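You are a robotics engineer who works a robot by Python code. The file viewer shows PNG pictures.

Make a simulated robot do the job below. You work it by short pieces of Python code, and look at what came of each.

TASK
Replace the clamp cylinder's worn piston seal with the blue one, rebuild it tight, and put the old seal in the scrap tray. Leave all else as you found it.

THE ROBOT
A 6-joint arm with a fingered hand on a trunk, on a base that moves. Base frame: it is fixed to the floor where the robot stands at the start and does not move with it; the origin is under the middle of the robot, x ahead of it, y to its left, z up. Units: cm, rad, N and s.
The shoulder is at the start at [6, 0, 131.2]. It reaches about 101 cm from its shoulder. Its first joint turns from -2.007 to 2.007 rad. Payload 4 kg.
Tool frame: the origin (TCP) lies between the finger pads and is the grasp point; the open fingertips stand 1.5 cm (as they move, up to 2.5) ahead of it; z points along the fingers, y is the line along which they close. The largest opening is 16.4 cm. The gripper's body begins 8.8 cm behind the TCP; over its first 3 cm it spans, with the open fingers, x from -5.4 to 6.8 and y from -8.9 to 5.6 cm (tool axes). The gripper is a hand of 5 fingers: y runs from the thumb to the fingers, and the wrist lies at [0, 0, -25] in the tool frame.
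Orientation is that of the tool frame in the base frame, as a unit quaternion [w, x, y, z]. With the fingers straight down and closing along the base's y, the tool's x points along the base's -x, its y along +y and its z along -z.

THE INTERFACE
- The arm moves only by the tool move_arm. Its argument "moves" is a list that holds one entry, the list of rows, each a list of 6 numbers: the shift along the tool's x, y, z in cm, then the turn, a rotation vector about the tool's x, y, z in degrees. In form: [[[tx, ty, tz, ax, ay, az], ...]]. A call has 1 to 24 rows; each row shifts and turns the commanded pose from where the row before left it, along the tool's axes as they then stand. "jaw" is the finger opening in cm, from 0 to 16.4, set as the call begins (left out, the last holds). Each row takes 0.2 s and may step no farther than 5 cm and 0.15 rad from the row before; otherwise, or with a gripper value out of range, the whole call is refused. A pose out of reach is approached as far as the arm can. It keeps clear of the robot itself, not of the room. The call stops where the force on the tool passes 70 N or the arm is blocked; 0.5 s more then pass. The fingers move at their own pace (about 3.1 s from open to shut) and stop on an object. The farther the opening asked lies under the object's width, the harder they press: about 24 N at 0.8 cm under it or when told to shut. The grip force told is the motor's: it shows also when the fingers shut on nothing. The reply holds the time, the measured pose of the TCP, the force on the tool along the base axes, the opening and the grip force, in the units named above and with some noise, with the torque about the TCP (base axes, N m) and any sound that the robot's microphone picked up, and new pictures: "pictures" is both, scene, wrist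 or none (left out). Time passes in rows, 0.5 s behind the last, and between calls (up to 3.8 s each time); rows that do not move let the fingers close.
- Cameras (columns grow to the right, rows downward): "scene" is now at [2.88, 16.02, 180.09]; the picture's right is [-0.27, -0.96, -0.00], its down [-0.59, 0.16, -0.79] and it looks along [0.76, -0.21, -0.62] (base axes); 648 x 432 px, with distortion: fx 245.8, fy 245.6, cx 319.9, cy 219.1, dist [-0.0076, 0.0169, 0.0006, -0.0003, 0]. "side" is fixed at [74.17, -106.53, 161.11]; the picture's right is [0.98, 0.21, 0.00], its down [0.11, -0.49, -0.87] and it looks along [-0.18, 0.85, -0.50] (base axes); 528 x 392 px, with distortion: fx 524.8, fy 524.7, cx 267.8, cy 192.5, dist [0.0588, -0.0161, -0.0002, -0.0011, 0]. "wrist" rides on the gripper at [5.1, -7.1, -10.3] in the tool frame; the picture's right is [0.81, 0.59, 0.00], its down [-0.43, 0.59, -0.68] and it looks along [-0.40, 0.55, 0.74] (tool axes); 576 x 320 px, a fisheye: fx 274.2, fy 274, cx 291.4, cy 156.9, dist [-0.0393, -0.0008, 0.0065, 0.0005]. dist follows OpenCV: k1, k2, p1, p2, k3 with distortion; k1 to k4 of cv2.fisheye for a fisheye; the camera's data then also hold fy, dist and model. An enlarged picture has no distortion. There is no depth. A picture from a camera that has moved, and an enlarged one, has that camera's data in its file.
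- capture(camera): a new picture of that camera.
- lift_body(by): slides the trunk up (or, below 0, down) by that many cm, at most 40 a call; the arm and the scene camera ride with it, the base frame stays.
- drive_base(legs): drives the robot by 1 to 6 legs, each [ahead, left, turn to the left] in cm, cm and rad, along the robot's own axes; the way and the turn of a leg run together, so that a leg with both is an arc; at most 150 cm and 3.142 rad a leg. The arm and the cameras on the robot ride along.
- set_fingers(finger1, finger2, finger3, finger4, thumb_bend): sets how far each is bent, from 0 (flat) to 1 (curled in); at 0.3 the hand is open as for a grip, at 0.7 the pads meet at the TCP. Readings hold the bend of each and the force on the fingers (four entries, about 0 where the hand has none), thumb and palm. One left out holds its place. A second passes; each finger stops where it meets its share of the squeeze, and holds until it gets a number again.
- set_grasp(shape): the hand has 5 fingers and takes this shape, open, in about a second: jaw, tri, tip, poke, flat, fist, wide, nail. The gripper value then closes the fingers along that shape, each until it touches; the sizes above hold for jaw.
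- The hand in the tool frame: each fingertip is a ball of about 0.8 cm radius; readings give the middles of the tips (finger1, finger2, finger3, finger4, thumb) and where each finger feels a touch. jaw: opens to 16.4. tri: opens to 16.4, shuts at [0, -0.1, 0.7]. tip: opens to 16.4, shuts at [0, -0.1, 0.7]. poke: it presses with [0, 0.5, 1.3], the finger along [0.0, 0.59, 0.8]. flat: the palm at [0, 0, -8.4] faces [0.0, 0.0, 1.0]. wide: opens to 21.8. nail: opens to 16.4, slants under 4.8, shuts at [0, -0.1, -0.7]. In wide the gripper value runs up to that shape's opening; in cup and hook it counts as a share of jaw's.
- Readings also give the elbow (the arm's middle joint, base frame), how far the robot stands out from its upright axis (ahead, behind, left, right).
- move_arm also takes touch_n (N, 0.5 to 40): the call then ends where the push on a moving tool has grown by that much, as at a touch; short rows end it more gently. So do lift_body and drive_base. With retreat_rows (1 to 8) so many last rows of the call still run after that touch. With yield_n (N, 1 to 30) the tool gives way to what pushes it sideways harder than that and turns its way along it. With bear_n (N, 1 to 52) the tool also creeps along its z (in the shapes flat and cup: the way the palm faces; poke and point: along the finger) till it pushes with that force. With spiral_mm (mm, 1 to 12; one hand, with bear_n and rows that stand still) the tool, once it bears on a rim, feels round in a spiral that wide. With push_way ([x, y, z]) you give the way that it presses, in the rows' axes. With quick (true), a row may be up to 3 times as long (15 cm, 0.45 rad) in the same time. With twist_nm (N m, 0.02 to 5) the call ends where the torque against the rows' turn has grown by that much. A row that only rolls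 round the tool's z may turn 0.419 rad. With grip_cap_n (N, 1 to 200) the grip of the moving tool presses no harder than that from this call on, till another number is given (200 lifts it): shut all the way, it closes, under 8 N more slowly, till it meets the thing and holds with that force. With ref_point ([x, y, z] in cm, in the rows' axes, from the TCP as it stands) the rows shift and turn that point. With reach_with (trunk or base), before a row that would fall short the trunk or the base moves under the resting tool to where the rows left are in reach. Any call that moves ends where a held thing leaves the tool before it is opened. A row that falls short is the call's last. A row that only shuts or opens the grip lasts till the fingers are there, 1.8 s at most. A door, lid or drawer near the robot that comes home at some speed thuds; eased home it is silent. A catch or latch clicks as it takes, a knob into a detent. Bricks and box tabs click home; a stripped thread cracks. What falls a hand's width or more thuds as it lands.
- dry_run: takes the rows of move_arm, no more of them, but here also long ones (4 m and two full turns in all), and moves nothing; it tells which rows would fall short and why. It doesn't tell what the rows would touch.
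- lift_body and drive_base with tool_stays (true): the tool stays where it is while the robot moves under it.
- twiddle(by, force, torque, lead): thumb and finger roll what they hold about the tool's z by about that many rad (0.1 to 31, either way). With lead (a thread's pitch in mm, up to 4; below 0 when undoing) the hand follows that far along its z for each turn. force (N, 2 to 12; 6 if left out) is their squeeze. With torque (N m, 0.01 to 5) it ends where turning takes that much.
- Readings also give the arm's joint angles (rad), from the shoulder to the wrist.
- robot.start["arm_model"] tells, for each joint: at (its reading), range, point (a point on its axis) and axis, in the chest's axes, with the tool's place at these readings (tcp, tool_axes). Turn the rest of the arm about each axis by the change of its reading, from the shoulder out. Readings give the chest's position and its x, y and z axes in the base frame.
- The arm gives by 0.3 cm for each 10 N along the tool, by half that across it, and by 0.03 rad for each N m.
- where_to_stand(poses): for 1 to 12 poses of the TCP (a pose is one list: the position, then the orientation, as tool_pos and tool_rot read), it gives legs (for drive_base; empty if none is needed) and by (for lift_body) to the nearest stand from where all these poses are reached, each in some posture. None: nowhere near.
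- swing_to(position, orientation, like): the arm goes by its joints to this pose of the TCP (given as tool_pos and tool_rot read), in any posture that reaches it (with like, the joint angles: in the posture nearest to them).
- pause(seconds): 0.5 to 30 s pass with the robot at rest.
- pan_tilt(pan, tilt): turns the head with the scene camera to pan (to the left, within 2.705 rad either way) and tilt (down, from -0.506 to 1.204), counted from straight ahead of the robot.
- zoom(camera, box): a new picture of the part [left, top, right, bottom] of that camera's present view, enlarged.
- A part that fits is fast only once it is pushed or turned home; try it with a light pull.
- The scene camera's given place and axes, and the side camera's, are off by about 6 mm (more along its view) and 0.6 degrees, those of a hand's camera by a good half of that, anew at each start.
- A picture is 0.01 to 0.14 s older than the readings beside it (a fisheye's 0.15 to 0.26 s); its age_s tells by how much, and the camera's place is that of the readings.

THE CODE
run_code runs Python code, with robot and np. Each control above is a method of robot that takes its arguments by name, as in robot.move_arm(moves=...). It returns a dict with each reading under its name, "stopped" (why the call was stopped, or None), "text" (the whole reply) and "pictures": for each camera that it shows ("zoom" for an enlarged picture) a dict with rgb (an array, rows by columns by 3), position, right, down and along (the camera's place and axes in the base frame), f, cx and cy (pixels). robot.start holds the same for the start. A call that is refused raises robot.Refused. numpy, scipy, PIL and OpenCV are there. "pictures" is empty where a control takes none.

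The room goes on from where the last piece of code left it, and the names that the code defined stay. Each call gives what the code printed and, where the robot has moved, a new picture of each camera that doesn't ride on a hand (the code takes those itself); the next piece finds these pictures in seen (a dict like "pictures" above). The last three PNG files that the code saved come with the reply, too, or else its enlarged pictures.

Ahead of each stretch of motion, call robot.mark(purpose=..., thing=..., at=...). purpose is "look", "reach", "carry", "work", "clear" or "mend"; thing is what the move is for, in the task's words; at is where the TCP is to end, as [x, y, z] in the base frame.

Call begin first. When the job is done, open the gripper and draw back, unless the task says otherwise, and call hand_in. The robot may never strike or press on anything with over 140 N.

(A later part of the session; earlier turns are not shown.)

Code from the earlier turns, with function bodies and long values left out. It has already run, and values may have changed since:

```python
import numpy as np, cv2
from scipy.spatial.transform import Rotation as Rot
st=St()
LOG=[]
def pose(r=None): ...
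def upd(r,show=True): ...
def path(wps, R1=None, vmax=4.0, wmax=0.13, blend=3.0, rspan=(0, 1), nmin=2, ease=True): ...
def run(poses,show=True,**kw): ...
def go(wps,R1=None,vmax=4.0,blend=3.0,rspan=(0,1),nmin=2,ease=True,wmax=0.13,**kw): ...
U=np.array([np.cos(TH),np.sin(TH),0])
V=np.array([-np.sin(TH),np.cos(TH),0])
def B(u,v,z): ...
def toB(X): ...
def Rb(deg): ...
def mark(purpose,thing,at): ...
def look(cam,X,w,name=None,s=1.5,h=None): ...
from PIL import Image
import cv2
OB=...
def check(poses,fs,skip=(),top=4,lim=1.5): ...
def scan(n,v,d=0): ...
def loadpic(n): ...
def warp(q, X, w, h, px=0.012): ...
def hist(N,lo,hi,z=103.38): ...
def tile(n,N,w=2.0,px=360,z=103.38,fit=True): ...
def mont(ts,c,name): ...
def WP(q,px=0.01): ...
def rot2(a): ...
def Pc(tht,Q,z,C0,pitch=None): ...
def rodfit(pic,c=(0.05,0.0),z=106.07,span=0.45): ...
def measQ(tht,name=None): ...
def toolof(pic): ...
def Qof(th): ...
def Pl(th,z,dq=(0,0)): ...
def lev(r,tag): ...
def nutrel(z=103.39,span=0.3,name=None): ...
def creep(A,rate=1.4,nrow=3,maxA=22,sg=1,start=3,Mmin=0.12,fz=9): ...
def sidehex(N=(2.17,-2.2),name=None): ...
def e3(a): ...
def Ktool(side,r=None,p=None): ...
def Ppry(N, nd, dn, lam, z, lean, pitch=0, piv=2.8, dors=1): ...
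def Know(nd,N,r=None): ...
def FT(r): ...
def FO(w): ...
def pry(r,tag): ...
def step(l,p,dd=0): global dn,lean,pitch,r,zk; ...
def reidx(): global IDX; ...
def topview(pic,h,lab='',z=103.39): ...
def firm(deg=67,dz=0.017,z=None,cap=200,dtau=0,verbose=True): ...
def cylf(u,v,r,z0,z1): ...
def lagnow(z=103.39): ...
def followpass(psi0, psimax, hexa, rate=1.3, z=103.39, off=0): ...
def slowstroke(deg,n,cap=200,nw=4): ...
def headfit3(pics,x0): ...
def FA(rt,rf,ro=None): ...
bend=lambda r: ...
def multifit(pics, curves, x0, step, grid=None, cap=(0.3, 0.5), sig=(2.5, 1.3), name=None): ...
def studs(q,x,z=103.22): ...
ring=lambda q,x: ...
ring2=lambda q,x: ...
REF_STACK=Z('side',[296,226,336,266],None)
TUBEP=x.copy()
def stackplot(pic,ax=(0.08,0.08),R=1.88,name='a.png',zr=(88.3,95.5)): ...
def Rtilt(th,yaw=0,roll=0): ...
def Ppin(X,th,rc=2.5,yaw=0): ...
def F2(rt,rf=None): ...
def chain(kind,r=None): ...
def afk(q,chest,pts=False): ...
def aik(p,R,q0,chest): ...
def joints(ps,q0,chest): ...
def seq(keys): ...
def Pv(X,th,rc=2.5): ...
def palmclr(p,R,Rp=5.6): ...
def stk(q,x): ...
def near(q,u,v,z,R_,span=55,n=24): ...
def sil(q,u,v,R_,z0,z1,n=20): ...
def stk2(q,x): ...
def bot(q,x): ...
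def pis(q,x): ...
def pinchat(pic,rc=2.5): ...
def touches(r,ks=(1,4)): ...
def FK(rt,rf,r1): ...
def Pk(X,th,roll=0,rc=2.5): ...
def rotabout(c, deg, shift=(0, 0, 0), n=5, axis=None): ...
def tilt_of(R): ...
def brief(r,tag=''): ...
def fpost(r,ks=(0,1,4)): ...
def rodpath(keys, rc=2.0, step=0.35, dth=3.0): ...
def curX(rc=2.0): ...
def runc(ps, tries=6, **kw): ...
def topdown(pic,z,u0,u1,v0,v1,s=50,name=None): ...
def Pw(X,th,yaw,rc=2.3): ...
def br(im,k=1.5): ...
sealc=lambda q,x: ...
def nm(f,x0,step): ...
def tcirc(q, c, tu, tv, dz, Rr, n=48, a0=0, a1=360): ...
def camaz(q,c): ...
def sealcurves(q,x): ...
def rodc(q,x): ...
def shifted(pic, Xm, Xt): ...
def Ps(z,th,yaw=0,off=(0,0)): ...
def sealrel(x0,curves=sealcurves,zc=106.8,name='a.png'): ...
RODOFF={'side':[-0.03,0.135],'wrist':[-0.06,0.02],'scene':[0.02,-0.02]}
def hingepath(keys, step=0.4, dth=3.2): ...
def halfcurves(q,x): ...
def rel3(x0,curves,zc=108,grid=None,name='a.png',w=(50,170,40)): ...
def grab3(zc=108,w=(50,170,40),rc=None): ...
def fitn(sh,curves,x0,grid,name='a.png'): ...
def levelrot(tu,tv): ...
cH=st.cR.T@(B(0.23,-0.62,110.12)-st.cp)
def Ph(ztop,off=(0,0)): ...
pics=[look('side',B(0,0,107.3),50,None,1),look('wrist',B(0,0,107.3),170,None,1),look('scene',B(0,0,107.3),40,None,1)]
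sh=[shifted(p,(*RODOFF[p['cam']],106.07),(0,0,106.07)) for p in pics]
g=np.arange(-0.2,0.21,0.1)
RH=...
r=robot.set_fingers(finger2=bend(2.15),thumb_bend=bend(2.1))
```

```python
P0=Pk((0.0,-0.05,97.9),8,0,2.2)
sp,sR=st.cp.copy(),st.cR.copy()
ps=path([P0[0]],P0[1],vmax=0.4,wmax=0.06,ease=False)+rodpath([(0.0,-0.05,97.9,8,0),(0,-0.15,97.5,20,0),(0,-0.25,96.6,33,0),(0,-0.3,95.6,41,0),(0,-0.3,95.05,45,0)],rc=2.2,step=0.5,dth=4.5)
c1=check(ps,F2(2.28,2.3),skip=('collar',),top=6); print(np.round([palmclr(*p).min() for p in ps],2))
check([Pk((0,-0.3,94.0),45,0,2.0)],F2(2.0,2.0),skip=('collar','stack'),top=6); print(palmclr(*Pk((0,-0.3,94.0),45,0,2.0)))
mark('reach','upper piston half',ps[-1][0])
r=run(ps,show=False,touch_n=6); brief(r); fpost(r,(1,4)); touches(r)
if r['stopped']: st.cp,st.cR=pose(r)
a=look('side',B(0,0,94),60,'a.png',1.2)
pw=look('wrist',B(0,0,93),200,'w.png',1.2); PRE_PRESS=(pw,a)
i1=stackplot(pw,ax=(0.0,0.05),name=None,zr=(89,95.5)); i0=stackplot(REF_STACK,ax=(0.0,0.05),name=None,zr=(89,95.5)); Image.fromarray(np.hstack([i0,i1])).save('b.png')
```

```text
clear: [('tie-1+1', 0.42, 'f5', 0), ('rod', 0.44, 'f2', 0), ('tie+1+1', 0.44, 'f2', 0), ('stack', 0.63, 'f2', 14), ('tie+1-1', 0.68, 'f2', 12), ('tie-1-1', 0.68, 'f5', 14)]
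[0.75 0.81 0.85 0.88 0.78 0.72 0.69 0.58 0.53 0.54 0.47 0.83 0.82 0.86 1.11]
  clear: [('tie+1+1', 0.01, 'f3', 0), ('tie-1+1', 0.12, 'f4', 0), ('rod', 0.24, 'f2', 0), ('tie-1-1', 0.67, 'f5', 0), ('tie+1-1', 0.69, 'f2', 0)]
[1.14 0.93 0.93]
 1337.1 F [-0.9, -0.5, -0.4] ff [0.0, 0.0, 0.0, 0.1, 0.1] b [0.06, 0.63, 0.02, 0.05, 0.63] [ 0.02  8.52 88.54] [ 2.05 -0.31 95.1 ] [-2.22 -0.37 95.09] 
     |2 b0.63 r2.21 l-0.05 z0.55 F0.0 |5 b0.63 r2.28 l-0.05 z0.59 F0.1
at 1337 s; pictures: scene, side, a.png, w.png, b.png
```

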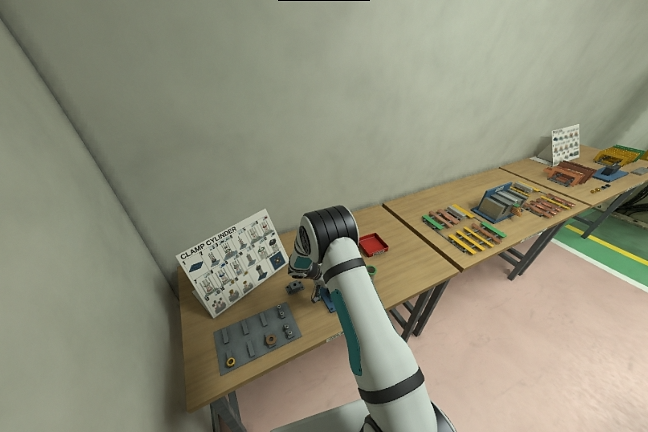

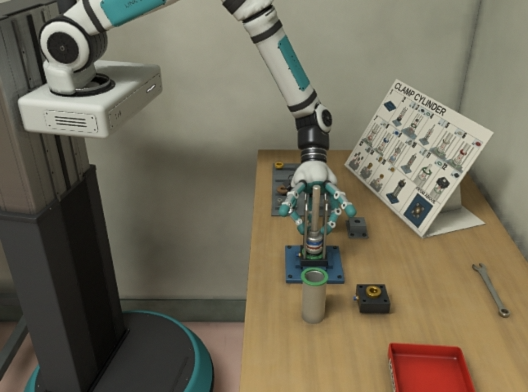

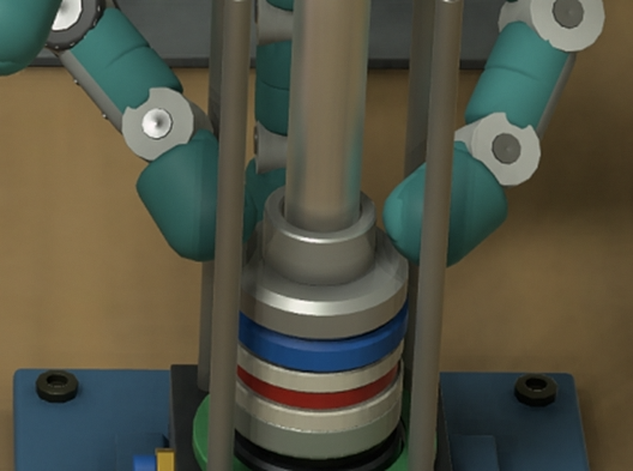

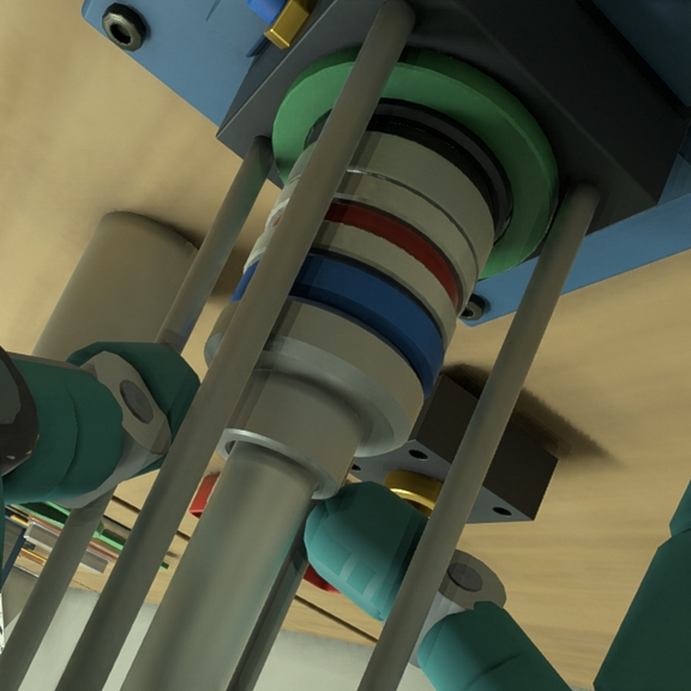

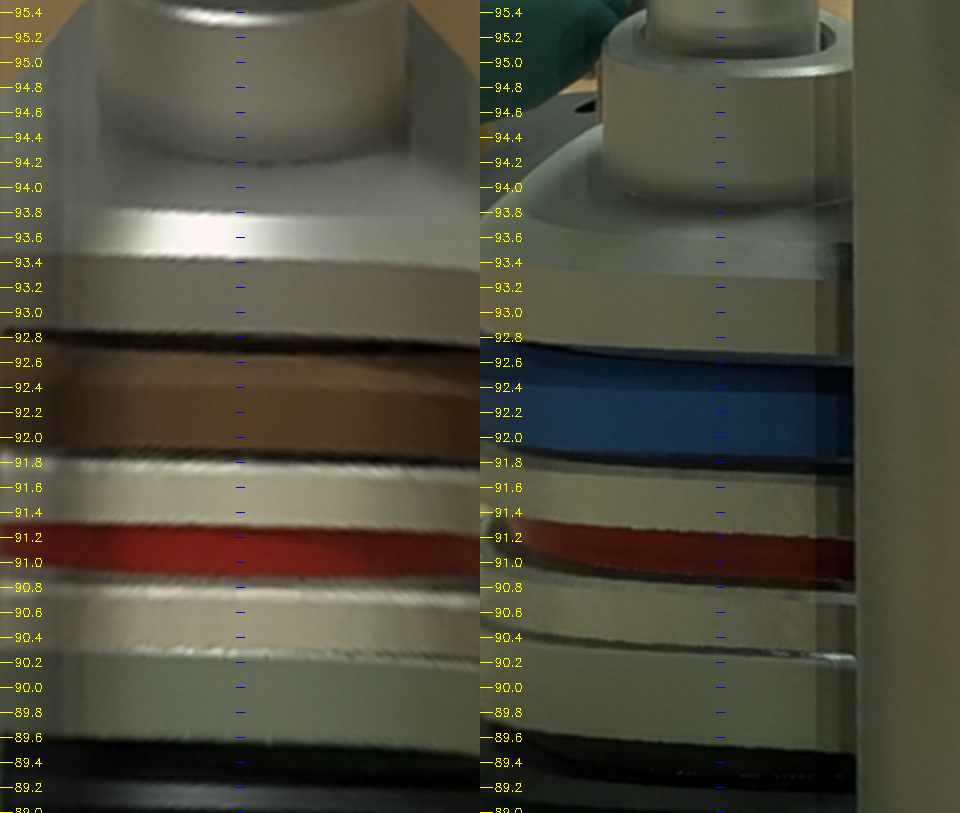

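```python
mark('work','upper piston half',st.cp+np.array([0,0,-1.1]))
r=robot.set_fingers(finger2=bend(1.85),thumb_bend=bend(1.85)); upd(r,False); brief(r); fpost(r,(1,4))
r=run(path([st.cp+0.05*U+np.array([0,0,-1.25])],vmax=0.12,ease=False),show=False,touch_n=12); brief(r); fpost(r,(1,4)); touches(r); print(r['text'][:300])
if r['stopped']: st.cp=pose(r)[0]
a=look('side',B(0,0,94),60,'a.png',1.2)
pw=look('wrist',B(0,0,93),200,'w.png',1.2)
```

```text
1338.0 F [-0.5, 0.2, 0.5] ff [0.0, 0.0, 0.1, 0.0, 0.0] b [0.06, 0.64, 0.02, 0.05, 0.64] [ 0.01  8.54 88.6 ] [ 1.81 -0.43 95.13] [-2.   -0.35 95.23] 
     |2 b0.64 r1.96 l-0.04 z0.63 F0.0 |5 b0.64 r2.05 l-0.04 z0.50 F0.0
 1341.1 F [1.6, -0.3, 4.5] ff [0.0, 2.9, 0.1, 0.0, 1.8] b [0.06, 0.64, 0.02, 0.05, 0.63] [-0.07  8.45 87.92] [ 1.83 -0.65 94.51] [-2.1  -0.45 94.44] stopped in row 11: the force on the tool changed by as much as was asked; the commanded pose now lies on the row's line, as far along as the tool got heard: snap
     |2 b0.64 r2.01 l0.11 z0.71 F2.9 |5 b0.63 r2.10 l0.03 z0.63 F1.8
     |2: F2.9 tip[ 1.83 -0.65 94.51] c[ 1.43 -0.49 93.83] |5: F1.8 tip[-2.1  -0.45 94.44] c[-1.72 -0.29 93.98]
time_s: 1341.1
tool_pos: [63.2, -10.39, 95.37]
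tool_rot: [0.33, 0.692, 0.612, -0.193]
force: [1.6, -0.3, 4.5]
moment: [0.02, -0.03, -0.01]
grip_width: 9.78
grasp_force: 2.3
shape: fingers
bend: [0.06, 0.64, 0.02, 0.05, 0.63]
finger forces: [0.0, 2.9, 0.1, 0.0, 1.8, 0.1]
fingertips: [[11.02, -3.61, -
at 1341 s; pictures: scene, side, a.png, w.png
```

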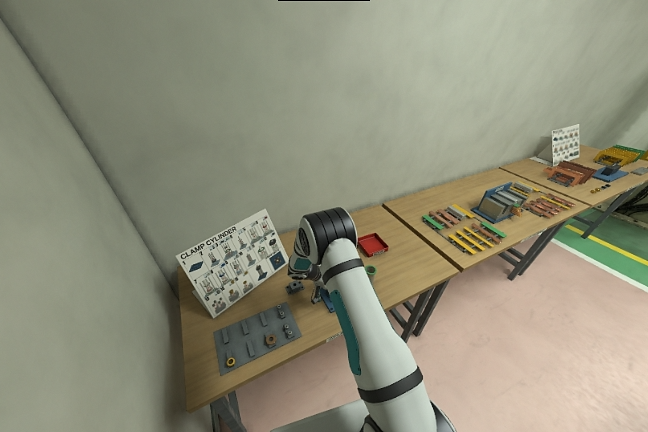

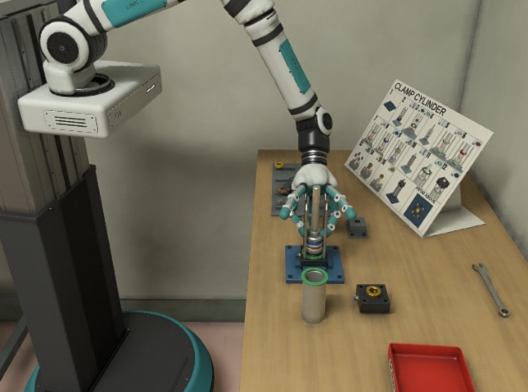

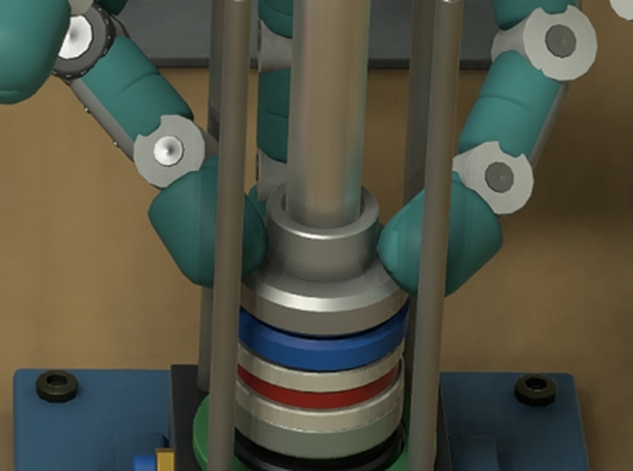

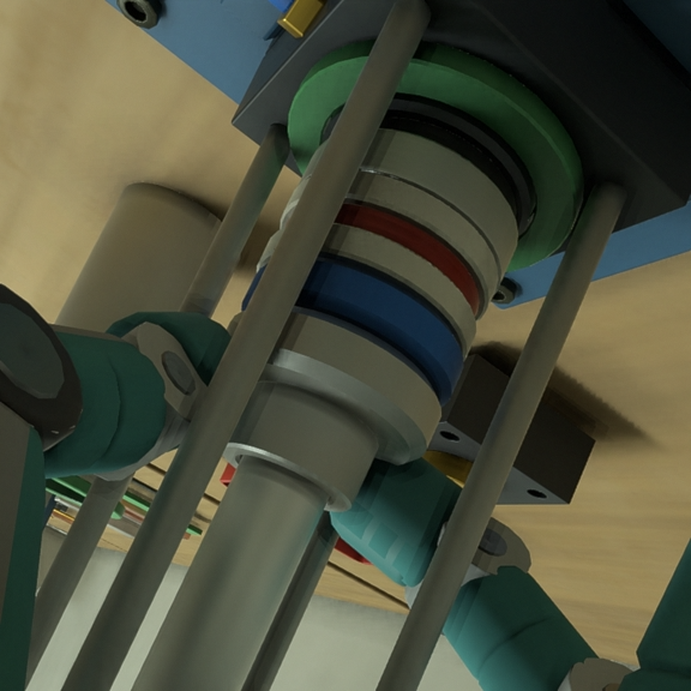

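```python
mark('clear','upper piston half',st.cp-3.5*st.cR[:,2])
r=robot.set_fingers(finger2=bend(4.4),thumb_bend=bend(4.4)); upd(r,False); brief(r)
r=go([st.cp-3.5*st.cR[:,2]],vmax=1.5,show=False); brief(r)
a=look('side',B(0,0,93),50,'a.png',1.2); pw=look('wrist',B(0,0,92.5),150,'w.png',1.2); POST_PRESS=(pw,a)
ims=[stackplot(p,ax=(0.0,0.05),name=None,zr=(89,96)) for p in (REF_STACK,PRE_PRESS[1],a,pw)]; Image.fromarray(np.hstack(ims)).save('b.png')
```

```text
1342.4 F [0.8, 0.2, -0.2] ff [0.0, 0.1, 0.1, 0.0, 0.0] b [0.06, 0.53, 0.02, 0.05, 0.52] [-0.09  8.64 87.85] [ 3.94  0.12 93.88] [-4.36  0.22 93.79] 
 1343.7 F [-0.7, -0.4, 0.0] ff [0.0, 0.0, 0.1, 0.0, 0.0] b [0.06, 0.52, 0.02, 0.05, 0.52] [ 0.07 10.96 90.27] [ 4.27  2.44 96.29] [-4.24  2.56 96.29]
at 1344 s; pictures: scene, side, a.png, w.png, b.png
```

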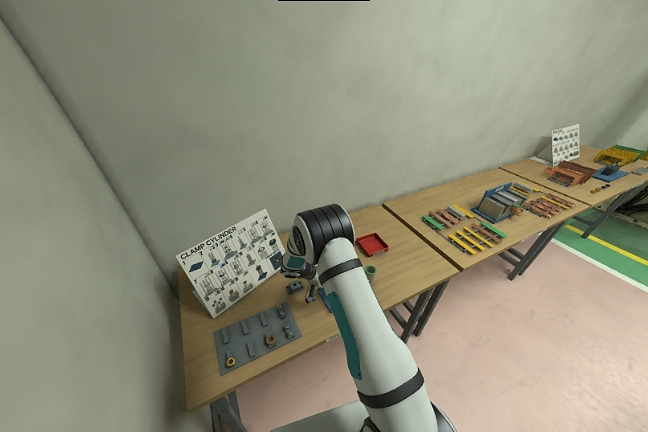

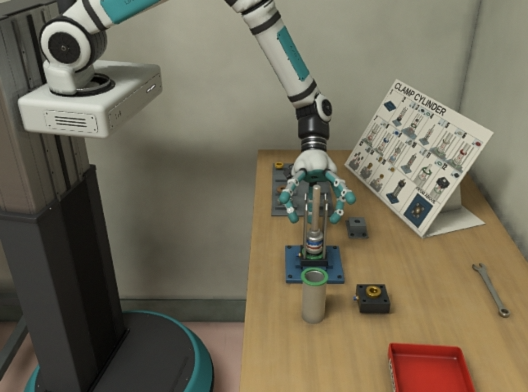

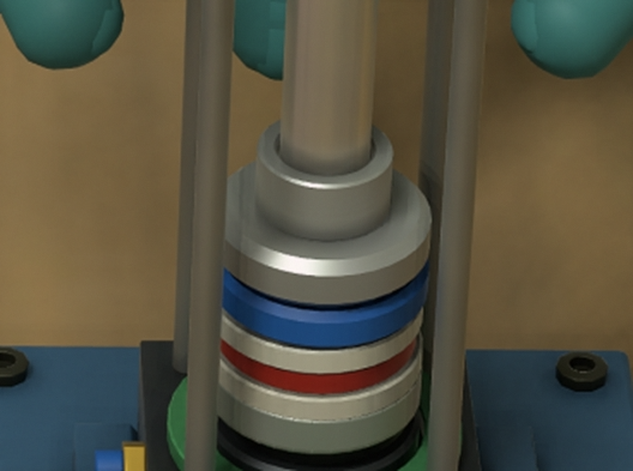

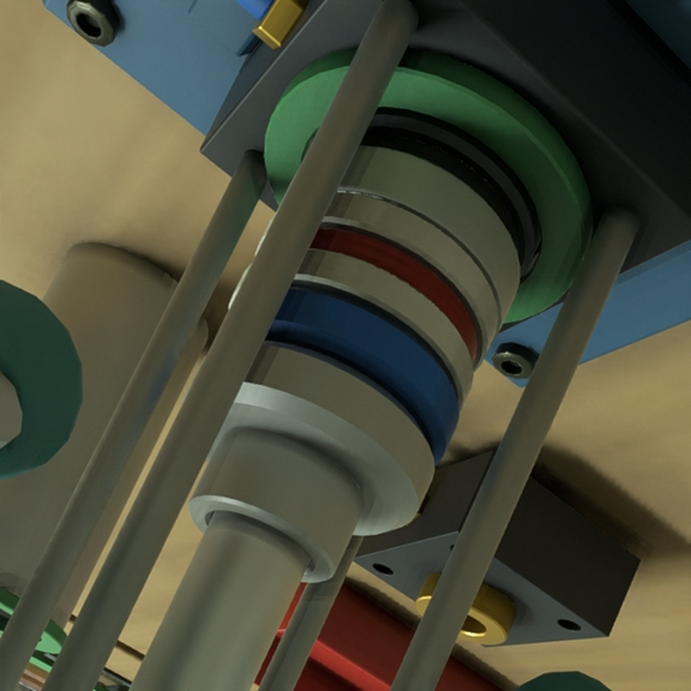

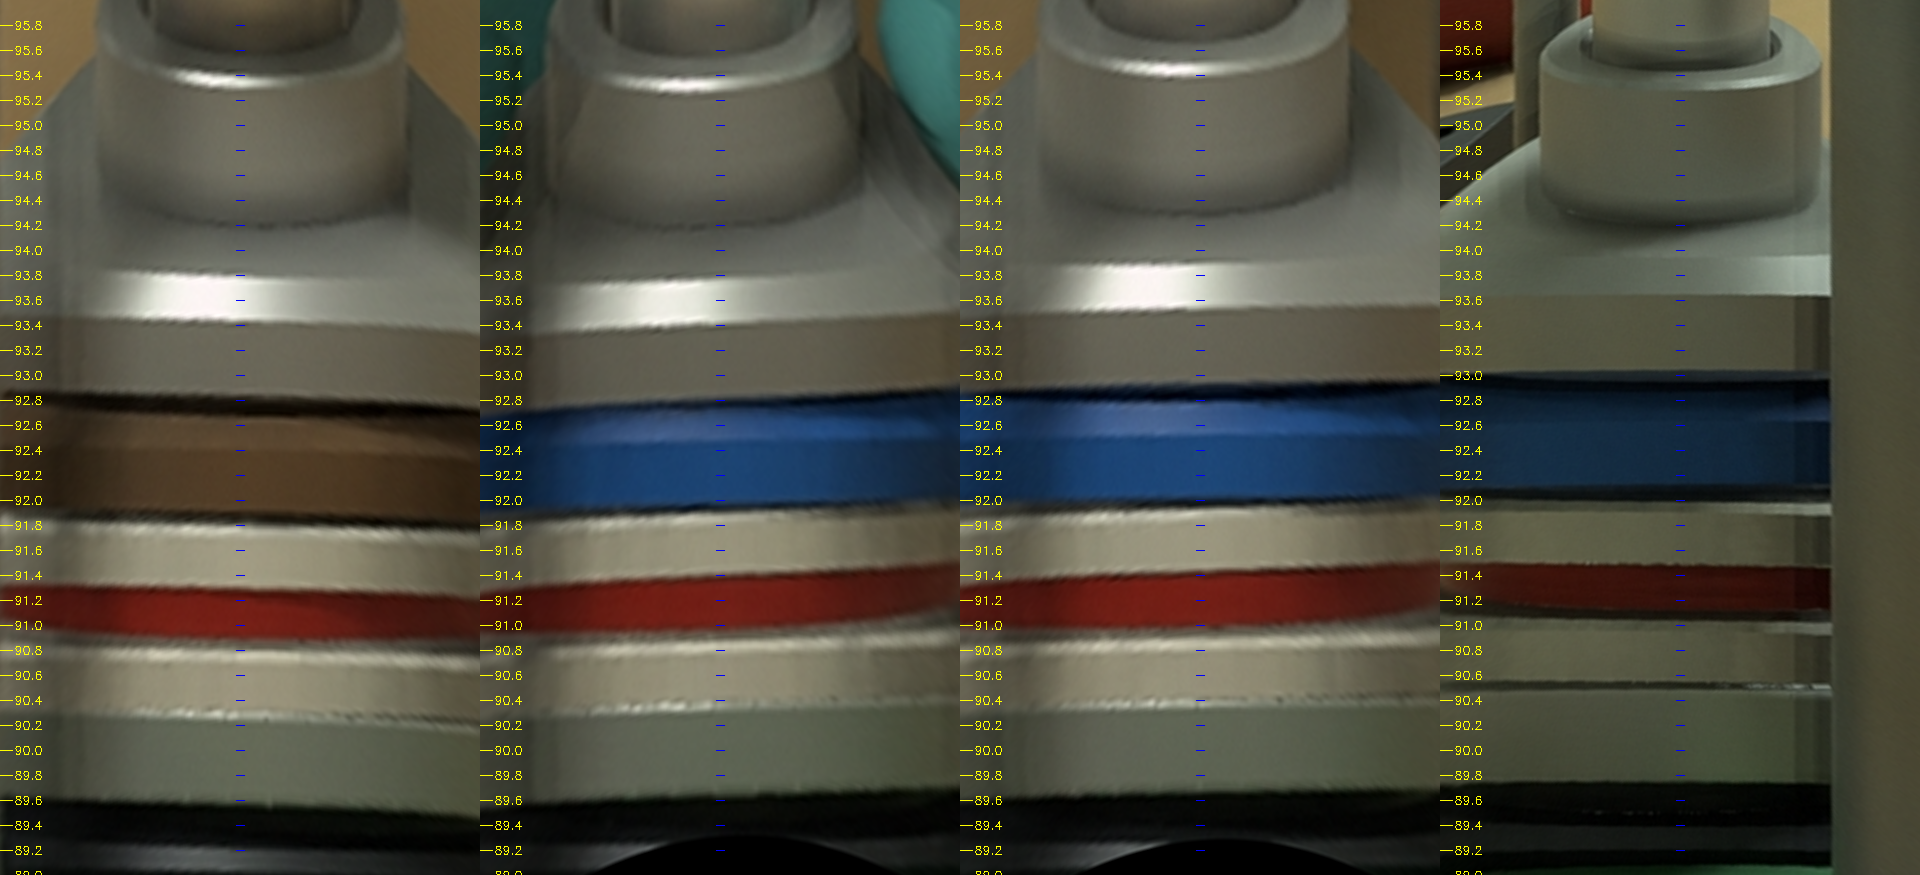

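```python
OB['stack']=cylf(0,0,1.92,89.5,93.7); OB['collar']=cylf(0,0,1.2,93.6,94.95)
print([ (i,LOG[i]['time_s'],toB(np.array(LOG[i]['tool_pos'])).round(2).tolist(),LOG[i]['force'],LOG[i]['finger forces'][:5],LOG[i]['bend']) for i in range(660,676)])
for r3 in (11,9,7.5,6,4):
    print(r3,end=''); check([(st.cp,st.cR)],[chain('out'),chain('tip',3.0),chain('tip',r3),chain('out'),chain('tip',5.6)],top=4)
TG=B(TUBEP[0],TUBEP[1]+1.2,94.05); PT=TG+np.array([0,0,4.2])
ps=path([st.cp-3*st.cR[:,2],B(-0.5,5,111),B(-1,-9,111),PT+np.array([0,0,4]),PT],Rb(0),vmax=3.0,blend=[2,5,5,3],rspan=(0.1,0.75))
for r3 in (7.5,2.45): check(ps[(0 if r3>5 else 3):],[chain('out'),chain('tip',2.45),chain('tip',r3),chain('out'),chain('tip',5.6)],top=5)
print(len(ps))
```

```text
[(660, 1116.1, [11.62, -12.43, 87.7], [-0.6, -1.4, -1.0], [0.0, 7.1, 7.1, 0.0, 14.3], [0.27, 0.57, 0.57, 0.28, 0.5]), (661, 1118.8, [11.49, -12.5, 92.59], [-0.8, -0.5, -0.1], [0.0, 0.0, 0.0, 0.0, 0.0], [0.0, 0.5, 0.5, 0.0, 0.49]), (662, 1121.8, [-0.09, 1.55, 108.47], [0.8, -0.2, -0.4], [0.0, 0.1, 0.1, 0.0, 0.0], [0.0, 0.52, 0.52, 0.0, 0.52]), (663, 1123.1, [-0.1, 1.55, 108.47], [0.5, 0.6, 0.0], [0.1, 0.1, 0.0, 0.0, 0.0], [0.0, 0.59, 0.57, 0.0, 0.46]), (664, 1124.4, [0.17, 1.63, 104.84], [0.0, -0.5, -0.5], [0.1, 0.0, 0.1, 0.1, 0.0], [0.0, 0.62, 0.62, 0.0, 0.46]), (665, 1127.4, [0.05, 1.62, 98.28], [-0.7, -0.2, 0.1], [0.0, 0.1, 0.0, 0.0, 0.0], [0.0, 0.62, 0.62, 0.0, 0.46]), (666, 1128.7, [0.08, 1.43, 98.5], [0.3, -2.1, 2.9], [0.0, 2.9, 3.3, 0.0, 8.5], [0.0, 0.62, 0.62, 0.0, 0.56]), (667, 1130.4, [0.1, 1.06, 98.43], [-2.8, 4.8, 20.8], [0.0, 0.0, 0.2, 0.0, 0.0], [0.0, 0.64, 0.64, 0.0, 0.54]), (668, 1131.5, [0.05, 0.97, 98.47], [0.9, 0.6, -0.5], [0.0, 2.0, 2.4, 0.1, 3.6], [0.0, 0.64, 0.64, 0.0, 0.54]), (669, 1134.1, [0.19, 1.18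, 100.28], [0.3, 0.2, -1.5], [0.0, 2.1, 2.4, 0.0, 4.1], [0.0, 0.66, 0.65, 0.0, 0.54]), (670, 1136.8, [0.12, 1.1, 106.35], [0.2, -0.5, -1.6], [0.0, 2.1, 2.6, 0.0, 4.3], [0.0, 0.66, 0.65, 0.0, 0.54]), (671, 1139.2, [0.06, 0.98, 117.84], [-0.4, 0.5, -1.0], [0.0, 2.1, 2.4, 0.1, 4.1], [0.0, 0.66, 0.65, 0.0, 0.54]), (672, 1143.6, [-0.89, -14.96, 95.56], [-0.3, -0.8, -0.3], [0.0, 2.2, 2.5, 0.0, 4.3], [0.0, 0.66, 0.65, 0.0, 0.54]), (673, 1145.9, [-1.01, -14.96, 94.01], [0.0, -0.5, 0.1], [0.1, 2.1, 2.6, 0.0, 4.5], [0.0, 0.66, 0.65, 0.0, 0.54]), (674, 1147.1, [-1.0, -15.01, 93.89], [-0.4, 0.1, -0.1], [0.0, 0.1, 0.0, 0.0, 0.0], [0.0, 0.61, 0.53, 0.0, 0.49]), (675, 1148.4, [-1.05, -15.05, 98.99], [0.8, -0.3, -1.2], [0.0, 0.0, 0.0, 0.1, 0.1], [0.0, 0.54, 0.36, 0.0, 0.49])]
11  clear: [('tie+1+1', -0.61, 'f2', 0)]
9  clear: [('tie+1+1', -0.61, 'f2', 0)]
7.5  clear: [('tie+1+1', -0.61, 'f2', 0), ('tie+1-1', 1.01, 'f3', 0)]
6  clear: [('tie+1+1', -0.61, 'f2', 0), ('tie+1-1', 0.06, 'f3', 0)]
4  clear: [('tie+1+1', -0.61, 'f2', 0), ('tie+1-1', 0.15, 'f3', 0), ('rod', 0.71, 'f3', 0)]
  clear: [('tie+1+1', -1.09, 'f2', 0), ('tie+1-1', 0.94, 'f3', 1), ('rod', 1.43, 'f2', 0)]
  clear: [('tie+1+1', -0.49, 'f3', 0), ('rod', 1.05, 'f3', 0)]
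26
at 1344 s; pictures: none, as the robot has not moved
```

```python
mark('reach','tube',TG)
full=path([st.cp-3*st.cR[:,2],B(-0.5,5,111),B(-1,-9,111),PT+np.array([0,0,4]),PT],Rb(0),vmax=3.0,blend=[2,5,5,3],rspan=(0.1,0.75))
k=10; print(toB(full[k][0]))
c1=check(full[:k+1],F2(4.4,4.4),top=4); c2=check(full[k:],FA(5.6,2.45),top=4); c3=check(full[k:],[chain('out'),chain('tip',2.45),chain('tip',8),chain('out'),chain('tip',5.6)],top=4); assert min(c1,c2,c3)>0.5
r=run(full[:k+1],show=False,grip_cap_n=14); brief(r)
r=robot.set_fingers(finger2=bend(2.45),finger3=bend(2.45),thumb_bend=bend(5.6)); upd(r,False)
r=run(full[k+1:],show=False); brief(r); fpost(r,range(5))
pw=look('wrist',B(*TUBEP,95.2),170,None,1); a=look('side',B(*TUBEP,93),70,None,1)
print(multifit([pw],ring,[TUBEP[0],TUBEP[1],95.3],0.05,[np.arange(-0.3,0.31,0.1)]*2+[[-0.2,0,0.2]],name='a.png'))
print(multifit([a],lambda q,x:ring(q,[x[0],x[1],95.24]),[TUBEP[0],TUBEP[1]],0.05,[np.arange(-0.3,0.31,0.1)]*2,name='b.png'))
```

```text
[ -0.664   0.391 110.982]
  clear: [('tie+1+1', 0.76, 'f2', 0), ('tie-1+1', 1.14, 'f5', 0)]
  clear: > 1.5
  clear: > 1.5
 1346.4 F [-0.4, 0.0, 0.4] ff [0.0, 0.0, 0.0, 0.0, 0.0] b [0.06, 0.52, 0.02, 0.05, 0.52] [ -9.8    6.58 107.46] [  1.06   4.11 108.99] [ -4.05  -2.47 110.71] 
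 1351.7 F [0.2, 0.0, -0.5] ff [0.0, 0.0, 0.0, 0.0, 0.0] b [0.06, 0.62, 0.62, 0.05, 0.46] [-12.12 -18.58  99.14] [ -2.53 -13.01  97.33] [ -1.11 -20.71  97.33] 
     |1 b0.06 r11.60 l-0.03 z-1.05 F0.0 |2 b0.62 r2.46 l0.00 z0.73 F0.0 |3 b0.62 r2.43 l-0.04 z0.69 F0.0 |4 b0.05 r11.68 l0.03 z-0.94 F0.0 |5 b0.46 r5.71 l0.00 z0.72 F0.0
Traceback (most recent call last):
  File "code385", line 8, in <module>
    pw=look('wrist',B(*TUBEP,95.2),170,None,1); a=look('side',B(*TUBEP,93),70,None,1)
                    ~^^^^^^^^^^^^^
TypeError: B() takes 3 positional arguments but 4 were given
at 1352 s; pictures: scene, side
```

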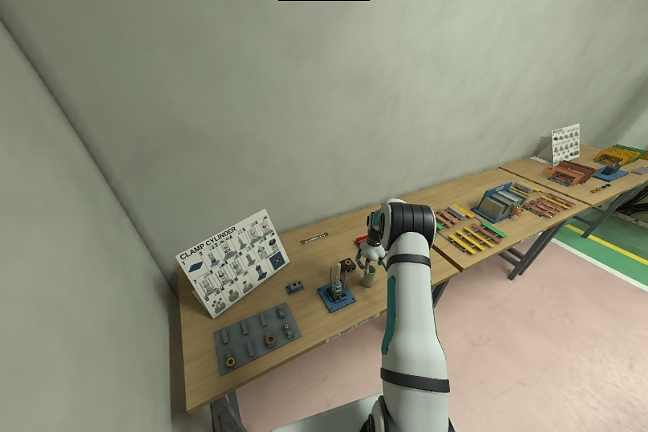

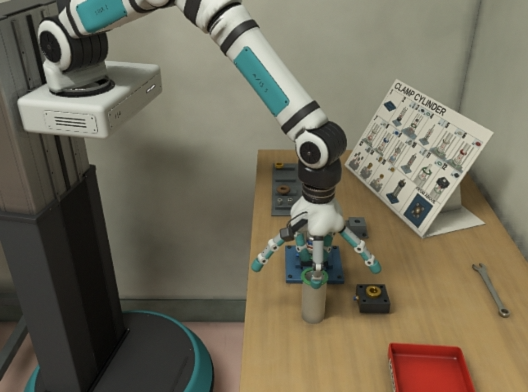

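```python
print(TUBEP); T2=np.array(TUBEP[:2])
pw=look('wrist',B(*T2,95.2),190,None,1); a=look('side',B(*T2,91.5),75,None,1); b=look('scene',B(*T2,91.5),45,None,1)
g=np.arange(-0.3,0.31,0.1)
print(multifit([pw],ring,[T2[0],T2[1],95.3],0.05,[g,g,[-0.2,0,0.2]],name='a.png'))
Image.fromarray(pw['rgb']).save('w.png')
im=np.hstack([cv2.resize(a['rgb'],None,fx=700/a['rgb'].shape[0],fy=700/a['rgb'].shape[0]),cv2.resize(b['rgb'],None,fx=700/b['rgb'].shape[0],fy=700/b['rgb'].shape[0])]); Image.fromarray(im).save('b.png')
```

```text
[ -1.052 -16.371  95.242]
(array([ -1.119, -16.302,  95.093]), np.float64(0.34))
at 1352 s; pictures: a.png, w.png, b.png
```

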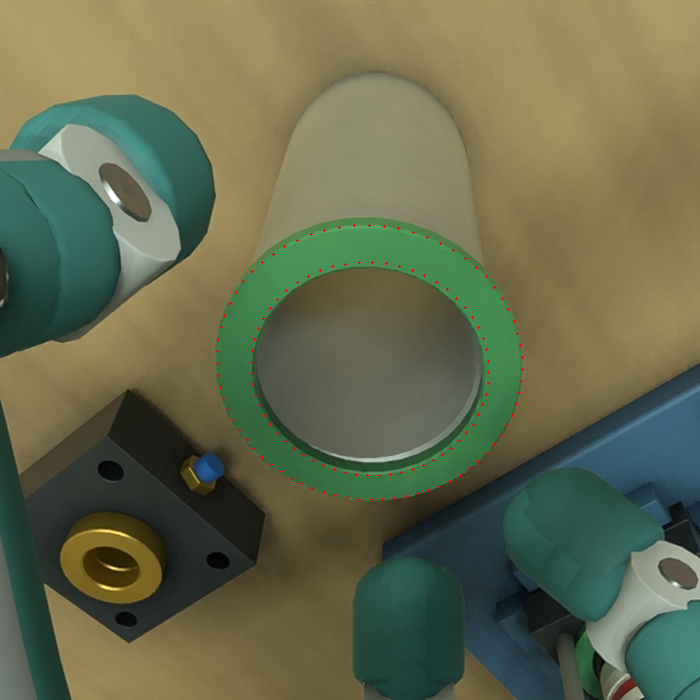

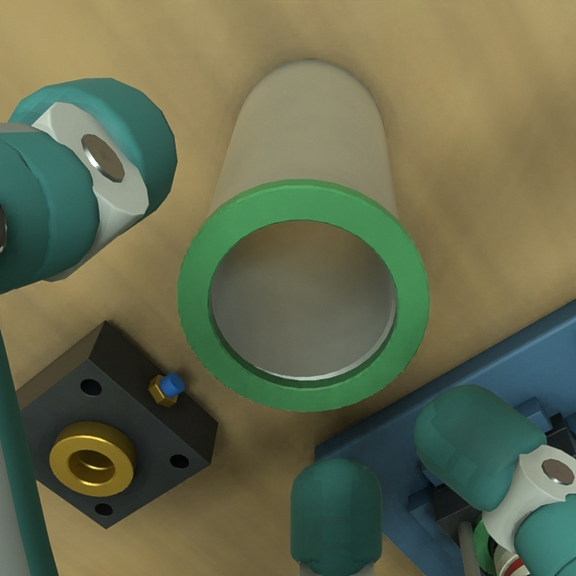

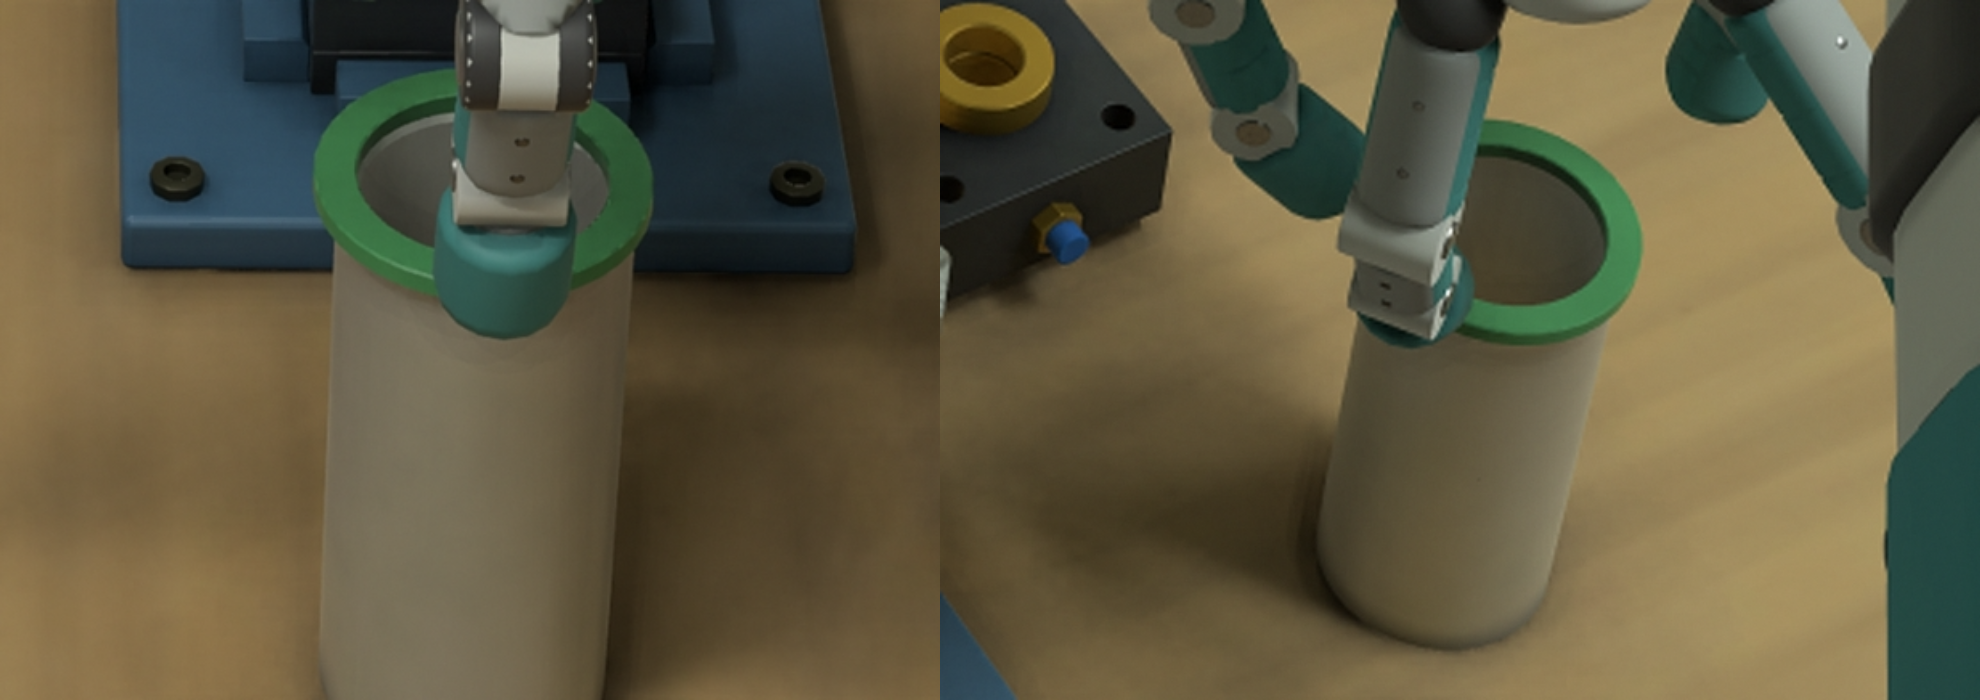

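```python
pm=toB(toolof(pw)[0]); print(pm, toB(st.cp))
d=np.array([-1.11,-16.32+1.14,95.12-1.15])-pm; TG=st.cp+d[0]*U+d[1]*V+np.array([0,0,d[2]]); print(toB(TG))
r=robot.set_fingers(thumb_bend=bend(4.7)); upd(r,False); fpost(r,(1,2,4))
r=run(path([TG+np.array([0,0,3.0]),TG],vmax=0.9,blend=0.6),show=False,touch_n=2.5); brief(r); touches(r,(1,2,4))
pw=look('wrist',B(*T2,95.2),190,None,1)
x,s=multifit([pw],ring,[T2[0],T2[1],95.2],0.05,[g,g,[-0.2,0,0.2]],name='a.png'); print(x,s,x-toB(toolof(pw)[0]))
```

```text
[ -1.153 -15.144  97.934] [ -1.052 -15.171  98.25 ]
[ -1.009 -15.207  94.286]
     |2 b0.62 r2.46 l0.00 z0.73 F0.0 |3 b0.62 r2.43 l-0.04 z0.69 F0.1 |5 b0.51 r4.65 l-0.01 z0.76 F0.1
 1354.9 F [0.6, 1.0, 0.6] ff [0.0, 0.0, 0.1, 0.0, 0.0] b [0.06, 0.62, 0.62, 0.05, 0.51] [-11.99 -18.69  95.24] [ -2.41 -13.11  93.43] [ -0.97 -19.76  93.39] 
[ -1.032 -16.294  95.152] 0.347 [ 0.116 -1.117  0.939]
at 1355 s; pictures: scene, side, a.png
```

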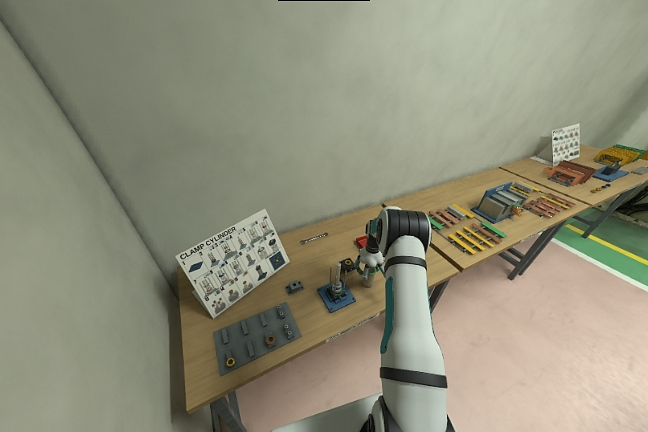

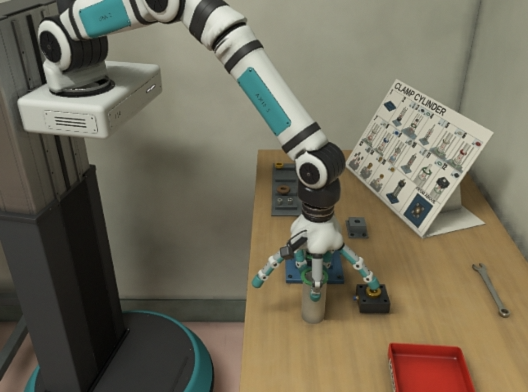

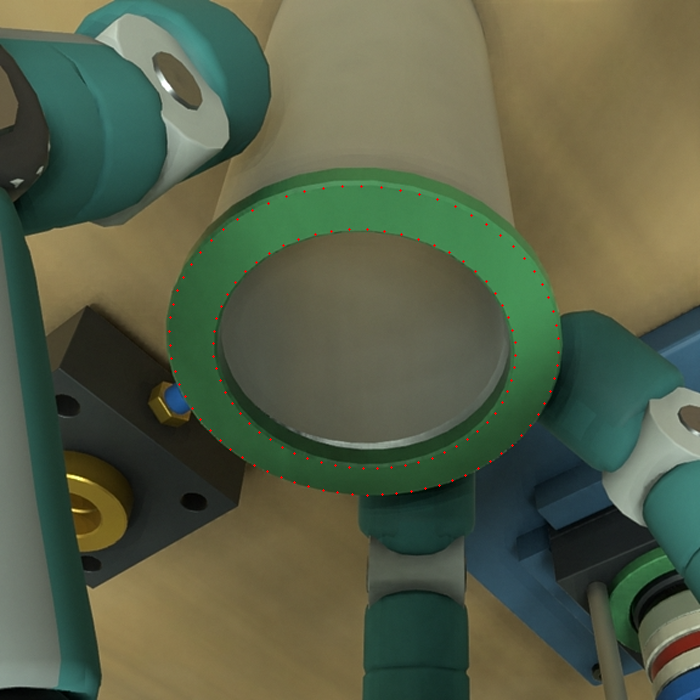

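```python
r=robot.set_fingers(finger2=bend(0.85),finger3=bend(0.85),thumb_bend=bend(3.85)); upd(r,False); brief(r); fpost(r,(1,2,4))
r=robot.pause(seconds=0.6); upd(r,False); brief(r); fpost(r,(1,2,4)); touches(r,(1,2,4))
pw=look('wrist',B(*T2,95.2),190,None,1)
x,s=multifit([pw],ring,[T2[0],T2[1],95.2],0.05,[g,g,[-0.2,0,0.2]],name='a.png'); print(x,s,x-toB(toolof(pw)[0]))
a=look('side',B(*T2,91),85,'b.png',1.3)
```

```text
1356.3 F [-0.9, 0.6, 0.3] ff [0.0, 1.7, 1.7, 0.0, 3.0] b [0.06, 0.63, 0.62, 0.05, 0.54] [-12.   -18.66  95.25] [ -2.22 -13.5   93.1 ] [ -0.95 -19.03  93.56] 
     |2 b0.63 r2.00 l-0.09 z1.08 F1.7 |3 b0.62 r2.09 l-0.02 z0.97 F1.7 |5 b0.54 r3.96 l-0.04 z0.60 F3.0
 1356.9 F [0.1, -0.6, 1.8] ff [0.0, 3.1, 2.6, 0.0, 5.9] b [0.06, 0.63, 0.63, 0.05, 0.56] [-12.05 -18.74  95.36] [ -2.23 -13.63  93.3 ] [ -1.04 -19.15  93.38] 
     |2 b0.63 r1.94 l-0.09 z0.99 F3.1 |3 b0.63 r2.08 l0.09 z0.99 F2.6 |5 b0.56 r3.99 l0.01 z0.91 F5.9
     |2: F3.1 tip[ -2.23 -13.63  93.3 ] c[ -1.9  -14.2   93.27] |3: F2.6 tip[  0.28 -13.53  93.3 ] c[ -0.2  -14.12  93.24] |5: F5.9 tip[ -1.04 -19.15  93.38] c[ -1.06 -18.64  93.33]
[ -0.965 -16.243  95.237] 0.359 [ 0.103 -1.079  0.955]
at 1357 s; pictures: scene, side, a.png, b.png
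```

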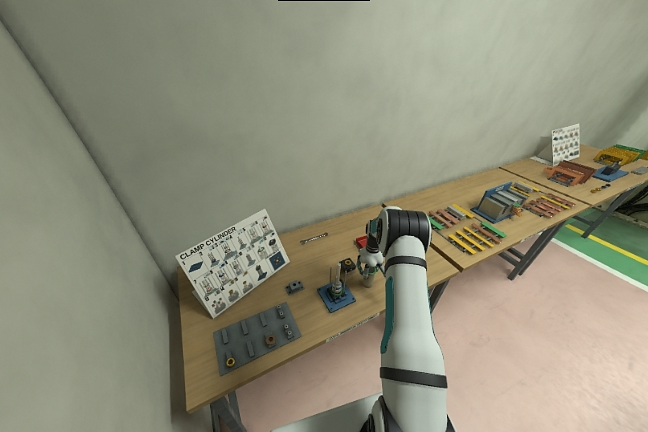

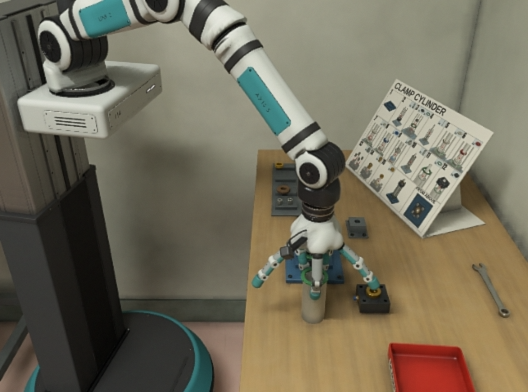

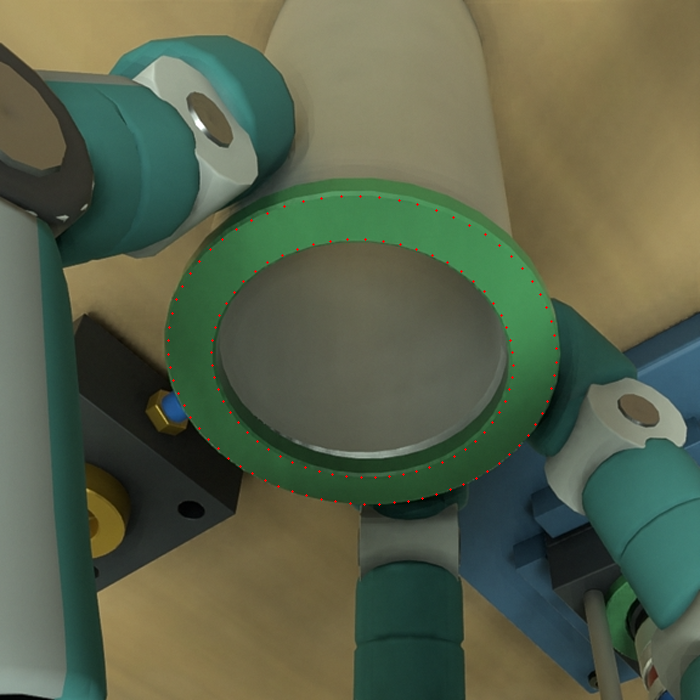

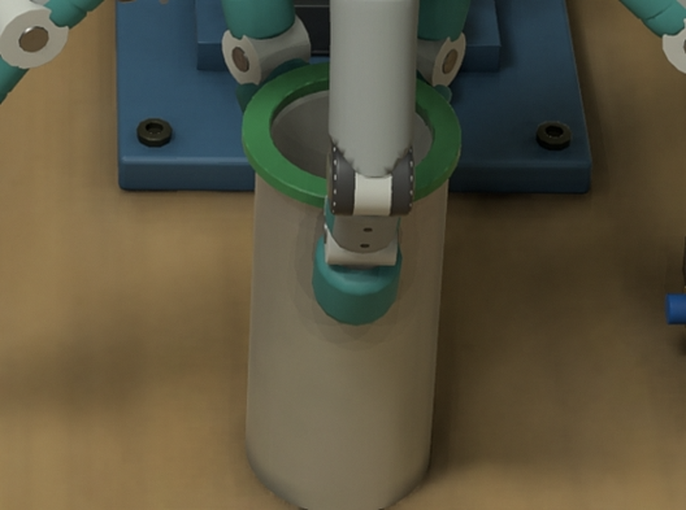

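```python
OB.pop('tubeP',None)
PA=B(-0.1,1.1,116.9); mark('carry','tube',B(-0.1,1.1,98.4))
ps=path([st.cp+np.array([0,0,16]),B(-0.6,-7,118.6),PA+np.array([0,0,1.2])-1.5*V,PA],Rb(0),vmax=2.5,blend=[6,4,1.0])
bb=np.array([toB(p)+[0.1,-1.1,-9.4] for p,R in ps]); print(np.c_[np.hypot(bb[:,0],bb[:,1]),bb[:,2]].round(1).tolist())
r=run(ps,show=False); brief(r); fpost(r,(1,2,4))
if r['stopped']: st.cp,st.cR=pose(r)
a=look('side',B(0,0,111),110,'a.png',1.4); b=look('scene',B(0,0,110),70,'b.png',1.2); pw=look('wrist',B(0,0,113),260,'w.png',1.2)
```

```text
[[16.3, 85.4], [16.3, 86.8], [16.3, 89.2], [16.3, 91.6], [16.3, 94.0], [16.3, 96.4], [15.8, 98.8], [15.0, 101.1], [13.8, 103.1], [12.3, 105.0], [10.6, 106.7], [8.6, 108.1], [6.4, 108.9], [4.0, 108.9], [1.6, 108.6], [0.4, 107.8], [0.0, 107.5]]
 1361.5 F [-0.9, -0.9, -1.5] ff [0.1, 3.3, 3.4, 0.0, 6.3] b [0.06, 0.62, 0.62, 0.05, 0.56] [-11.2   -2.51 117.81] [ -1.38   2.78 115.68] [ -0.13  -2.65 116.05] 
     |2 b0.62 r2.08 l0.01 z1.12 F3.3 |3 b0.62 r2.10 l-0.14 z0.99 F3.4 |5 b0.56 r3.73 l-0.05 z0.72 F6.3
at 1361 s; pictures: scene, side, a.png, b.png, w.png
```

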